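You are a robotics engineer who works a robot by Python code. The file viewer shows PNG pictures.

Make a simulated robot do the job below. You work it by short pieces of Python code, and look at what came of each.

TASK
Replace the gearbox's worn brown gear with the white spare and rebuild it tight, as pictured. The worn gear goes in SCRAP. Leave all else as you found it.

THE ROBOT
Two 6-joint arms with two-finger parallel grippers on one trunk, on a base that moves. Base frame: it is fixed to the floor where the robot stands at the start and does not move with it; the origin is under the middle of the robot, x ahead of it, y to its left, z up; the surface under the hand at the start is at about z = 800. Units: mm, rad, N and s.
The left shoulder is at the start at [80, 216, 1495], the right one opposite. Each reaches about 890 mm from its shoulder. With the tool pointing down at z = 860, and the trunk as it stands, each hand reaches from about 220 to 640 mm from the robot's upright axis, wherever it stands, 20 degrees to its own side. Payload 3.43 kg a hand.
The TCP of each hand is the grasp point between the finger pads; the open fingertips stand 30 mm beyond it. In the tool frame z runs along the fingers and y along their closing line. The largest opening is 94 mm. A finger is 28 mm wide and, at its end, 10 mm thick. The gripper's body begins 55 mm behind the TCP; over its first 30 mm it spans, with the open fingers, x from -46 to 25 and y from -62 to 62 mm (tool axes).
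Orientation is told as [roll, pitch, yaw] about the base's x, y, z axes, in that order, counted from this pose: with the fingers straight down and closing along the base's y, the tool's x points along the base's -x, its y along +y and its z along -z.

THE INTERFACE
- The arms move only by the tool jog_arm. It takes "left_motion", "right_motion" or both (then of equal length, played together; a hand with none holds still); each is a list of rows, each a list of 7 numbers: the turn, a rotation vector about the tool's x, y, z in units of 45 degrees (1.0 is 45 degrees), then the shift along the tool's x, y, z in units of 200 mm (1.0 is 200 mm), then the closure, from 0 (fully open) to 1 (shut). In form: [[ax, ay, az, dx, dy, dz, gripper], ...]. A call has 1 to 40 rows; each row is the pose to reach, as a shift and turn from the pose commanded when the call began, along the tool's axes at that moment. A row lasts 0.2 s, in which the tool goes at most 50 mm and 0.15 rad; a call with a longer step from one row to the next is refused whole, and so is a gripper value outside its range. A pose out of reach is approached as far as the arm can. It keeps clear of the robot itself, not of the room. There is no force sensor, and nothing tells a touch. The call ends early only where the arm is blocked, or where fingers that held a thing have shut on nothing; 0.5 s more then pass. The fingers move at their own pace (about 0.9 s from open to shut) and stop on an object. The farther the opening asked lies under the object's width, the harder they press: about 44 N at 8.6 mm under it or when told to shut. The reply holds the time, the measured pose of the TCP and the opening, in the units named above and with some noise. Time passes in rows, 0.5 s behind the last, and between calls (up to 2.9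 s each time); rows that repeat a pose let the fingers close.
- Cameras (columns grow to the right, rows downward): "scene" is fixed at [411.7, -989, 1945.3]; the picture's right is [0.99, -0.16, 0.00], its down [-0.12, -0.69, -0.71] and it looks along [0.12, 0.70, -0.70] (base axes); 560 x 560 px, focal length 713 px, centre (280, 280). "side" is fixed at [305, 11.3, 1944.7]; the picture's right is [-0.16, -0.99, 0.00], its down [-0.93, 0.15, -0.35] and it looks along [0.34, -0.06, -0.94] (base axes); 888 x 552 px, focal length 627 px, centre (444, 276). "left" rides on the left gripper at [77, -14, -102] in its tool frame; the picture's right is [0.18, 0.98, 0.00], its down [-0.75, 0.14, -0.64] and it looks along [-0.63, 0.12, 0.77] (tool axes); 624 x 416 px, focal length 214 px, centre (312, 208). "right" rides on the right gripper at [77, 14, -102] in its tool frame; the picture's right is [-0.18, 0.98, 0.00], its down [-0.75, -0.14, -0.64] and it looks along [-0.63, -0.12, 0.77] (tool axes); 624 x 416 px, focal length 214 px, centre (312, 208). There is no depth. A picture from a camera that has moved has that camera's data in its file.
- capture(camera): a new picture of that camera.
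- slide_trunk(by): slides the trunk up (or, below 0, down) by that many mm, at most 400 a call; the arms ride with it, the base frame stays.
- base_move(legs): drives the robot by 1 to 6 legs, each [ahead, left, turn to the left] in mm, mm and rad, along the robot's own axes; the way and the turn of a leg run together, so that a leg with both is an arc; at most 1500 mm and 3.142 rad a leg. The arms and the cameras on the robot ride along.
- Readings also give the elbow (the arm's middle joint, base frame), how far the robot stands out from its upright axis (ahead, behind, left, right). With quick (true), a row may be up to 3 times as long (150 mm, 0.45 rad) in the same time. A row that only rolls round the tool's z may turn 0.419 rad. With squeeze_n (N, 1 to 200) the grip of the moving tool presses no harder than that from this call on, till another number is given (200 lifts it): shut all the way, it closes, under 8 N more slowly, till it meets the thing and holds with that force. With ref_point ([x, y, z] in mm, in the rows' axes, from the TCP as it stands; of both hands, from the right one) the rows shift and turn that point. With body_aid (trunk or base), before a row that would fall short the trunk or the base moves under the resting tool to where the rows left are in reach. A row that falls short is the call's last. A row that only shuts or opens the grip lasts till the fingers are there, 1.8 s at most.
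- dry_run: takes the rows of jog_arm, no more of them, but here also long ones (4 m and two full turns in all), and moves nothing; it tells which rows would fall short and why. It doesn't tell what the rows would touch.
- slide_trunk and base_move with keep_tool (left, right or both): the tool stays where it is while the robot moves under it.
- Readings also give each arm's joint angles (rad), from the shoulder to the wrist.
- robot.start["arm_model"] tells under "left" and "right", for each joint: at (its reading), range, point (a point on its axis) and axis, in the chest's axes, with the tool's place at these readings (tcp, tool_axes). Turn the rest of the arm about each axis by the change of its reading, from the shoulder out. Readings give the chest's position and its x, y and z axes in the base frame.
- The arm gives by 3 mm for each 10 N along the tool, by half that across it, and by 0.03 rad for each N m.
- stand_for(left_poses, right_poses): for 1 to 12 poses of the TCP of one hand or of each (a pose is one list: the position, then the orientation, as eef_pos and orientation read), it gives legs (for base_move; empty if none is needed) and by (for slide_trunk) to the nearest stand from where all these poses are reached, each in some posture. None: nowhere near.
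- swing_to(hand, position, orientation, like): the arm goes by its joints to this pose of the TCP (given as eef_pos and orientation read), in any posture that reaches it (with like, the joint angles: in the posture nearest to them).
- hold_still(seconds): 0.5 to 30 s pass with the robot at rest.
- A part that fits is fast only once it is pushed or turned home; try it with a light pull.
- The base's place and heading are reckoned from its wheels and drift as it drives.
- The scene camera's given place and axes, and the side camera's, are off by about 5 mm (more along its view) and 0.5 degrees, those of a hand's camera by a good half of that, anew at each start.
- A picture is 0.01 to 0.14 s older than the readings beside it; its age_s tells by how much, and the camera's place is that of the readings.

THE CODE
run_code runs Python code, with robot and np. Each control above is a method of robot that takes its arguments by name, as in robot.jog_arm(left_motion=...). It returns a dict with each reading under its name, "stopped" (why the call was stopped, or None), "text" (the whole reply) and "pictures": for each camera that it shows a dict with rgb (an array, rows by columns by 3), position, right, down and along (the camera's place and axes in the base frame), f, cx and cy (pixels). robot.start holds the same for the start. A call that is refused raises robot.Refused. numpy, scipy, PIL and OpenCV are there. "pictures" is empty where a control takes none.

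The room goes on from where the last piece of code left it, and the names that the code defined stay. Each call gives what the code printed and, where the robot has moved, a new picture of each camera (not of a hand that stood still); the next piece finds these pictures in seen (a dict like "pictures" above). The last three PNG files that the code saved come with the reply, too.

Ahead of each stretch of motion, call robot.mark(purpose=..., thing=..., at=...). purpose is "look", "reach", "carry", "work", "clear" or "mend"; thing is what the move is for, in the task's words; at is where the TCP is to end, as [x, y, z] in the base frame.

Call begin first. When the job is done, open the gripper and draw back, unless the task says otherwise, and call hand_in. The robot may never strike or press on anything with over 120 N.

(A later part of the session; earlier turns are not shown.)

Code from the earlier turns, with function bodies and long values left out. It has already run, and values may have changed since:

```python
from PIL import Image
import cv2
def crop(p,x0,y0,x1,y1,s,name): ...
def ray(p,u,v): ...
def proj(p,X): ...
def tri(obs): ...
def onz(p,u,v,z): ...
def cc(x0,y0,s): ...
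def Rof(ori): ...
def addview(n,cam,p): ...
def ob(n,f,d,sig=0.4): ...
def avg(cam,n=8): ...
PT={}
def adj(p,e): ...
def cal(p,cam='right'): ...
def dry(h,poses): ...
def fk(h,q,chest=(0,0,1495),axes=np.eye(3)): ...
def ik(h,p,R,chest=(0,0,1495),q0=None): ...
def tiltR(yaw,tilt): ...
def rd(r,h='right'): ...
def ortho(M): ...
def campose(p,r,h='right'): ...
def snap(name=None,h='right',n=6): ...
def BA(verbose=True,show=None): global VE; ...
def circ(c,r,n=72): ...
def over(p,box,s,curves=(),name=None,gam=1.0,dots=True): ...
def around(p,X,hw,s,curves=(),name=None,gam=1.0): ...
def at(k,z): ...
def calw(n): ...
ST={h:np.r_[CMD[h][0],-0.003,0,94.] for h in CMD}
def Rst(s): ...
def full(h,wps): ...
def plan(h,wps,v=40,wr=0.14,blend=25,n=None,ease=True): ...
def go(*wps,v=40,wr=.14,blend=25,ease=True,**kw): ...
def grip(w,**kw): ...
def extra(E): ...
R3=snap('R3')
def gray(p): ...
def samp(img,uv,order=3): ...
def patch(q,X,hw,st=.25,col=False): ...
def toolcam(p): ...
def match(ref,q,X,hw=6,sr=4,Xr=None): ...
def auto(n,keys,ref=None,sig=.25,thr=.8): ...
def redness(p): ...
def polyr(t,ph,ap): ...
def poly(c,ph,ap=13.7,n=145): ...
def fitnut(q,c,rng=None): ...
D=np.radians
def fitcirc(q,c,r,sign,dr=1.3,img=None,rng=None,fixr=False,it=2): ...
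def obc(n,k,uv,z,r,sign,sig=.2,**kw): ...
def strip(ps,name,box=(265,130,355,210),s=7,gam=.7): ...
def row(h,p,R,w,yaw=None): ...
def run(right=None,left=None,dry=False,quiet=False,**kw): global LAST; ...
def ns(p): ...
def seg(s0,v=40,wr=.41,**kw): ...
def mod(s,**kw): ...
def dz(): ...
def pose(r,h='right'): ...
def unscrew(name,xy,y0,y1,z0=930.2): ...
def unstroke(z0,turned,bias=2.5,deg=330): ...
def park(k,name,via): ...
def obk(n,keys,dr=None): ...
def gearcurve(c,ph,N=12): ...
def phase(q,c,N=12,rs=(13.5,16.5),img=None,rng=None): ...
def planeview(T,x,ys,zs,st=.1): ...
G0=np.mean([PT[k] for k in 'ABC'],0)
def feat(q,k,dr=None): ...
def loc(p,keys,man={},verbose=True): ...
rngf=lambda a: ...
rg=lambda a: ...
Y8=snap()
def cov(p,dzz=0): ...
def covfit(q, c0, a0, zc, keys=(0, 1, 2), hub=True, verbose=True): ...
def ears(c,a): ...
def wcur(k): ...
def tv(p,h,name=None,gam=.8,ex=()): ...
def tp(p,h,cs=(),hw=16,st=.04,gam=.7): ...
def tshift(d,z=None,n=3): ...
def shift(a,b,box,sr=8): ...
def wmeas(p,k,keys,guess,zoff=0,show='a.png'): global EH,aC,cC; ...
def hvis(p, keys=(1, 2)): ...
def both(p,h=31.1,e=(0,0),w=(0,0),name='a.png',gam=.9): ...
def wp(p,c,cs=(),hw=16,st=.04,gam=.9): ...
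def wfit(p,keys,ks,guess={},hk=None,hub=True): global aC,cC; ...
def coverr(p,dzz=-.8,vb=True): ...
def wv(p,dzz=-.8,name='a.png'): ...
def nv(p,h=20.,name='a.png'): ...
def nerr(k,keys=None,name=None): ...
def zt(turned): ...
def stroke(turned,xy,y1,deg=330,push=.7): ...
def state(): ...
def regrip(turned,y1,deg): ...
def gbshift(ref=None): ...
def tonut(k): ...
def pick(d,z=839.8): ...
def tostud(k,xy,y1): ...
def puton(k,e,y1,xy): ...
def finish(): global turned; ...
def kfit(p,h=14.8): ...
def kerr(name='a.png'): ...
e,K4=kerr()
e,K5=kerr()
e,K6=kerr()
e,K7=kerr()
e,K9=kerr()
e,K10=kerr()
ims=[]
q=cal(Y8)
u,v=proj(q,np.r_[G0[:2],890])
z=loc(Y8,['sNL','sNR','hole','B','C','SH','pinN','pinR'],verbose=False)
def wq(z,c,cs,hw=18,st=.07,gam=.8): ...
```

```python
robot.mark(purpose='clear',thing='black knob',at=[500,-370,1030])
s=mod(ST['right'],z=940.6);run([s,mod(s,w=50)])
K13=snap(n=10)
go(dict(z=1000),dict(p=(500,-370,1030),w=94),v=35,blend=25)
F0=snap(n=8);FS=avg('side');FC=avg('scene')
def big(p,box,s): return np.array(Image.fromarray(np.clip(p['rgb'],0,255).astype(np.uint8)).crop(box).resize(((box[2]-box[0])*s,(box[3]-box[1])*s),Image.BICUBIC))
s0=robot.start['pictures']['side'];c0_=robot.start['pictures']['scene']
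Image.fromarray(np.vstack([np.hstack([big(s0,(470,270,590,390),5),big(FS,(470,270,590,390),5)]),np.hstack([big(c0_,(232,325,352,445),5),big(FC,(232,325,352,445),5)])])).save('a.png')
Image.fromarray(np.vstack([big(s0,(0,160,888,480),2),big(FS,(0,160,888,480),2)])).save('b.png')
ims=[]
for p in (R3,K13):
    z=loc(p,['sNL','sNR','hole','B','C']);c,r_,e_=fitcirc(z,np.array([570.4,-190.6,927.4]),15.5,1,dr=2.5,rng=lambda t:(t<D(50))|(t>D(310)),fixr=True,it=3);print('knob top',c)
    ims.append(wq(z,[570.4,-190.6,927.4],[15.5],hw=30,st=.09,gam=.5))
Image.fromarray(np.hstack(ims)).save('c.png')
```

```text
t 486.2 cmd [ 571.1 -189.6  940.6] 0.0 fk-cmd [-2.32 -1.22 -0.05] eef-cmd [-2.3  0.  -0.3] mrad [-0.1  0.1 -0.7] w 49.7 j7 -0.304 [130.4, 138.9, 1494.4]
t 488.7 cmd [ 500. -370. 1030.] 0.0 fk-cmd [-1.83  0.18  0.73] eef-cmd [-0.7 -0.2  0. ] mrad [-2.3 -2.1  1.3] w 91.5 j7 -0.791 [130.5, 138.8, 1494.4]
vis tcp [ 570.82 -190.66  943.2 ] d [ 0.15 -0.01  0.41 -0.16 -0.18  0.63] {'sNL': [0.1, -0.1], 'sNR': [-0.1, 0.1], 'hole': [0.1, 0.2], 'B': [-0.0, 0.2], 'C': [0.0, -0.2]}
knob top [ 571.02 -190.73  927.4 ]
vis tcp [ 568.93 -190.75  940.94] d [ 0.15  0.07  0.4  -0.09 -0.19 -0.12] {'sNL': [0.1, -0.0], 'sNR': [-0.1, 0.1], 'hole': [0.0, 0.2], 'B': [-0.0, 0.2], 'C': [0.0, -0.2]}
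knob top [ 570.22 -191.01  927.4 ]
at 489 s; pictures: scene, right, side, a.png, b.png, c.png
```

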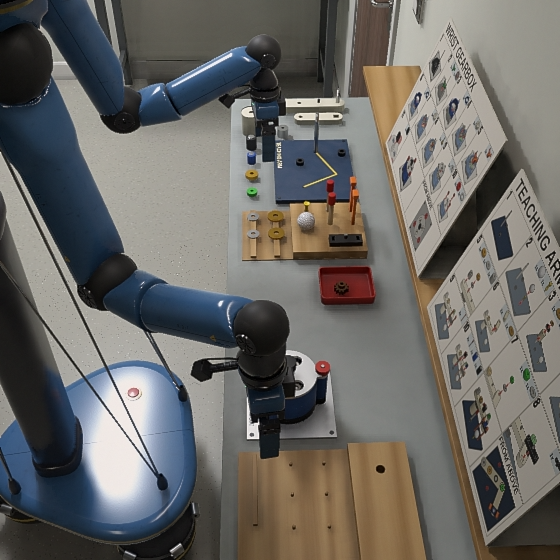

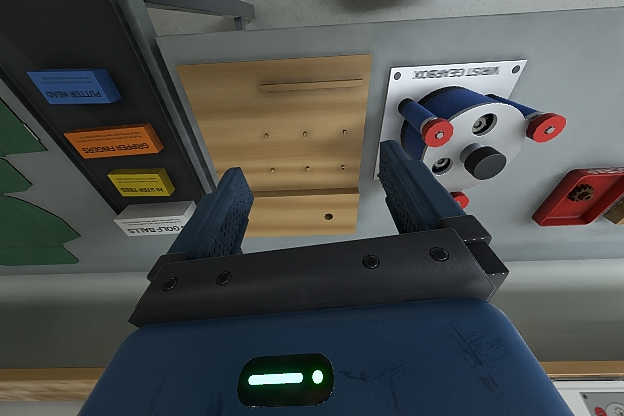

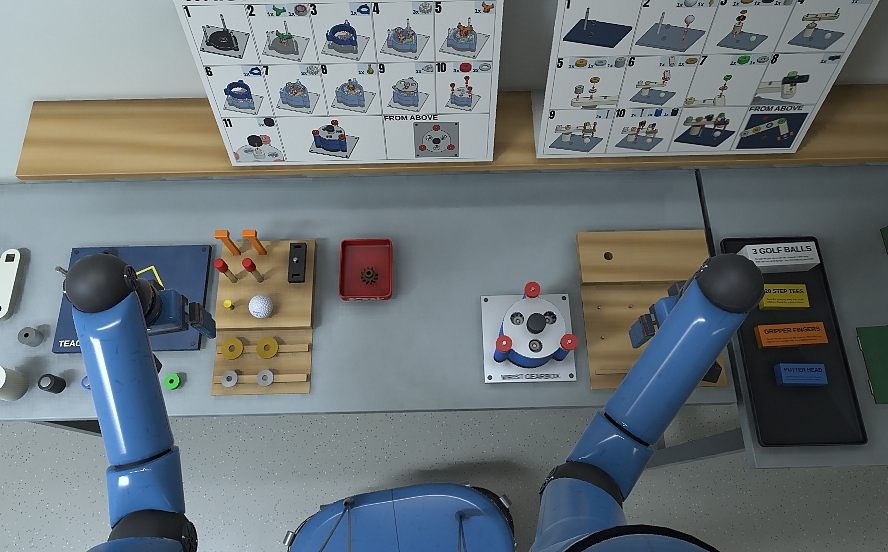

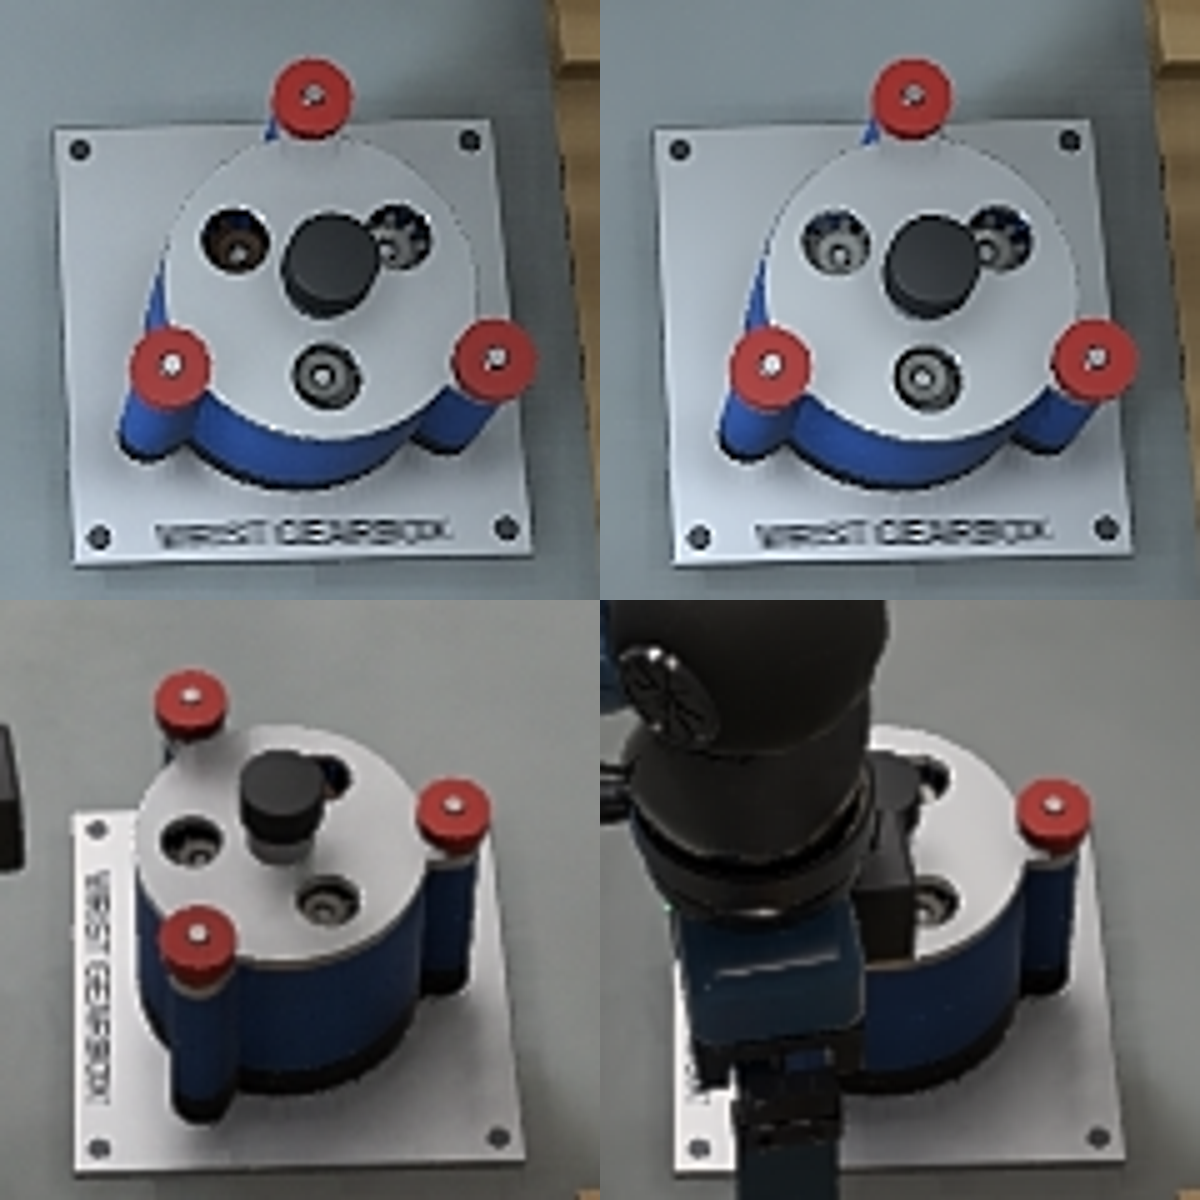

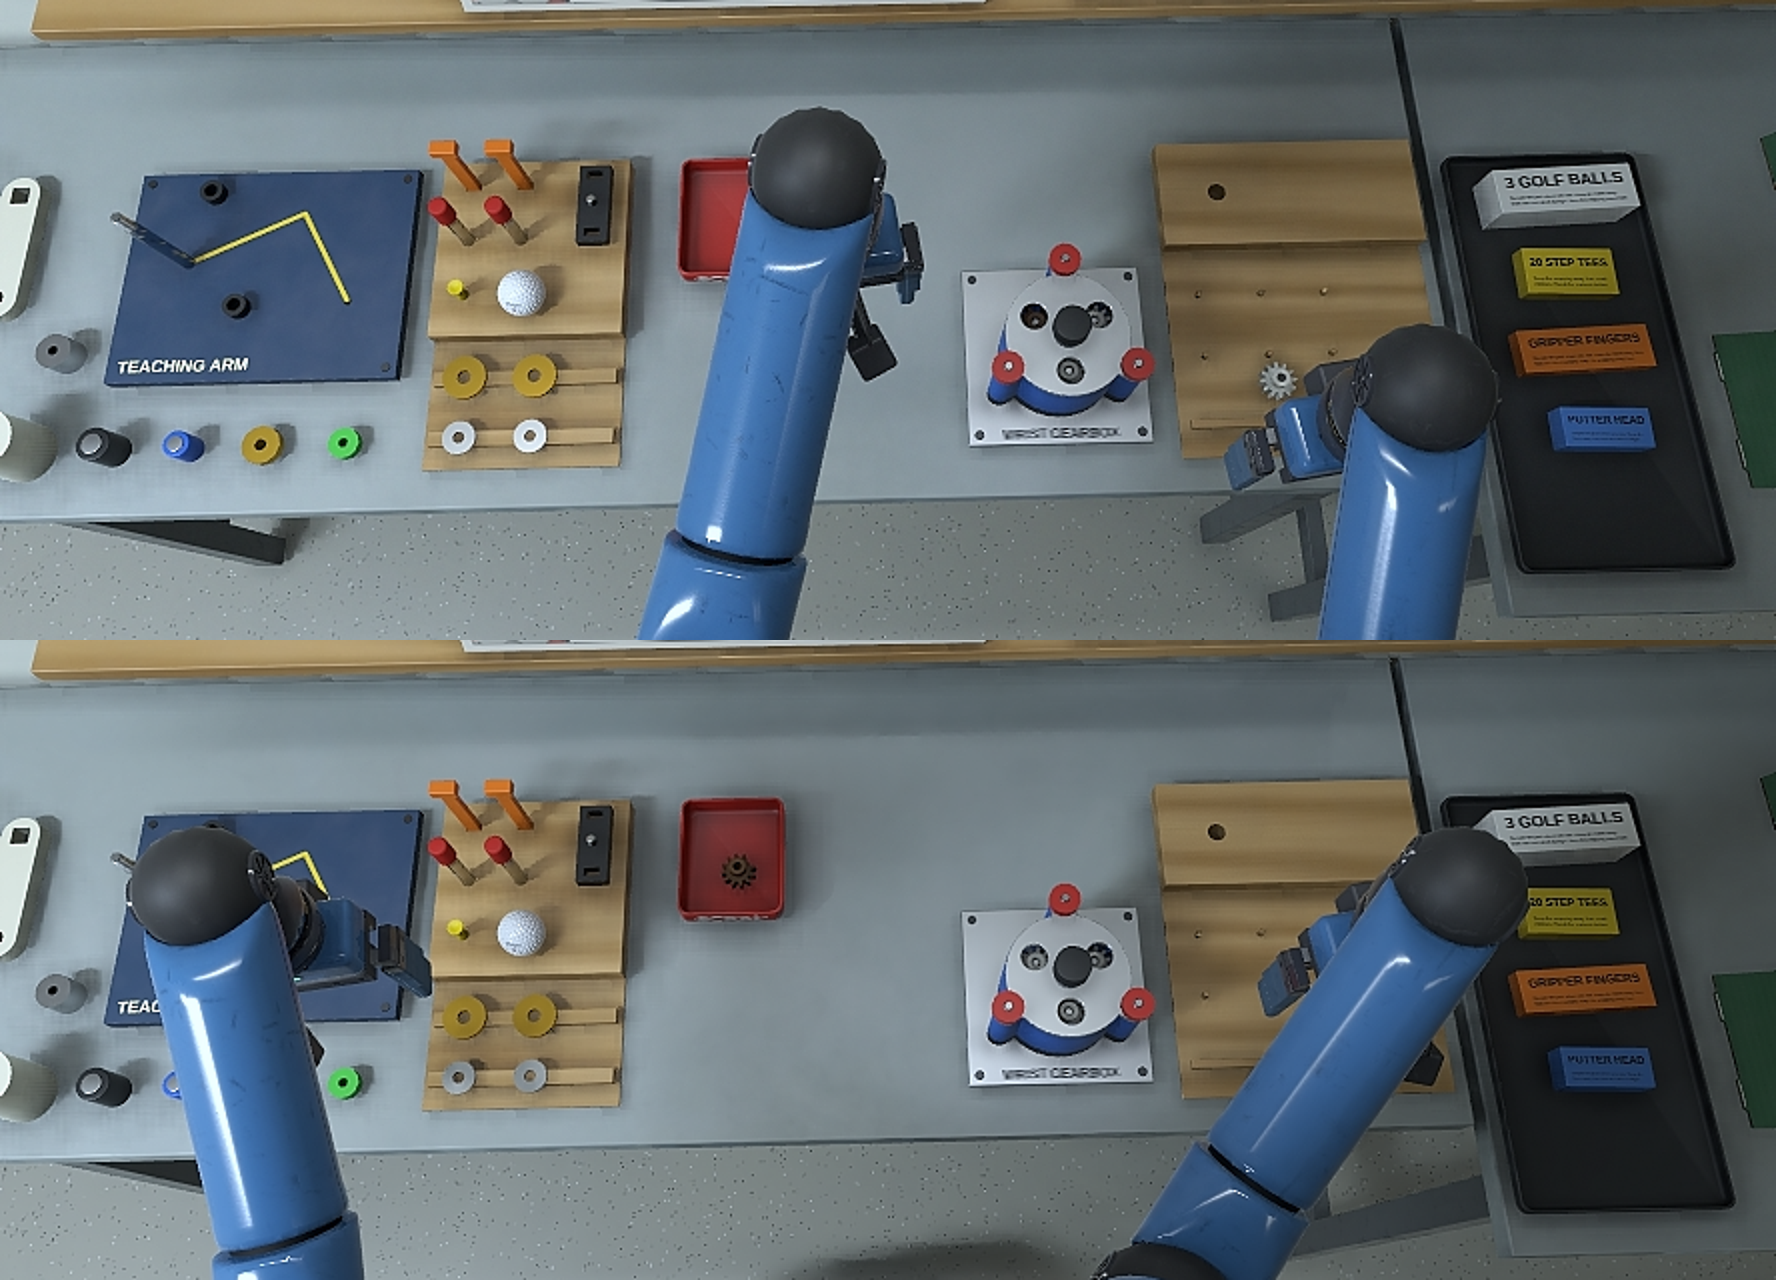

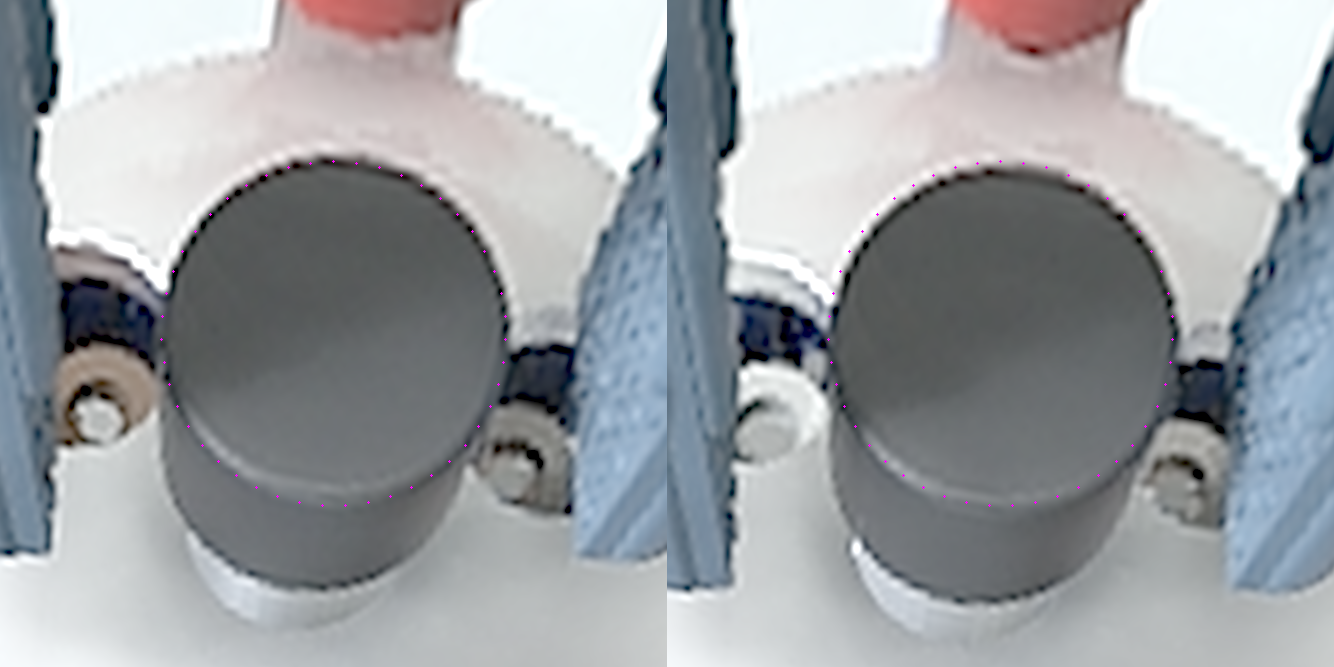

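Request:
hand_in()

```text
Handed in.
```

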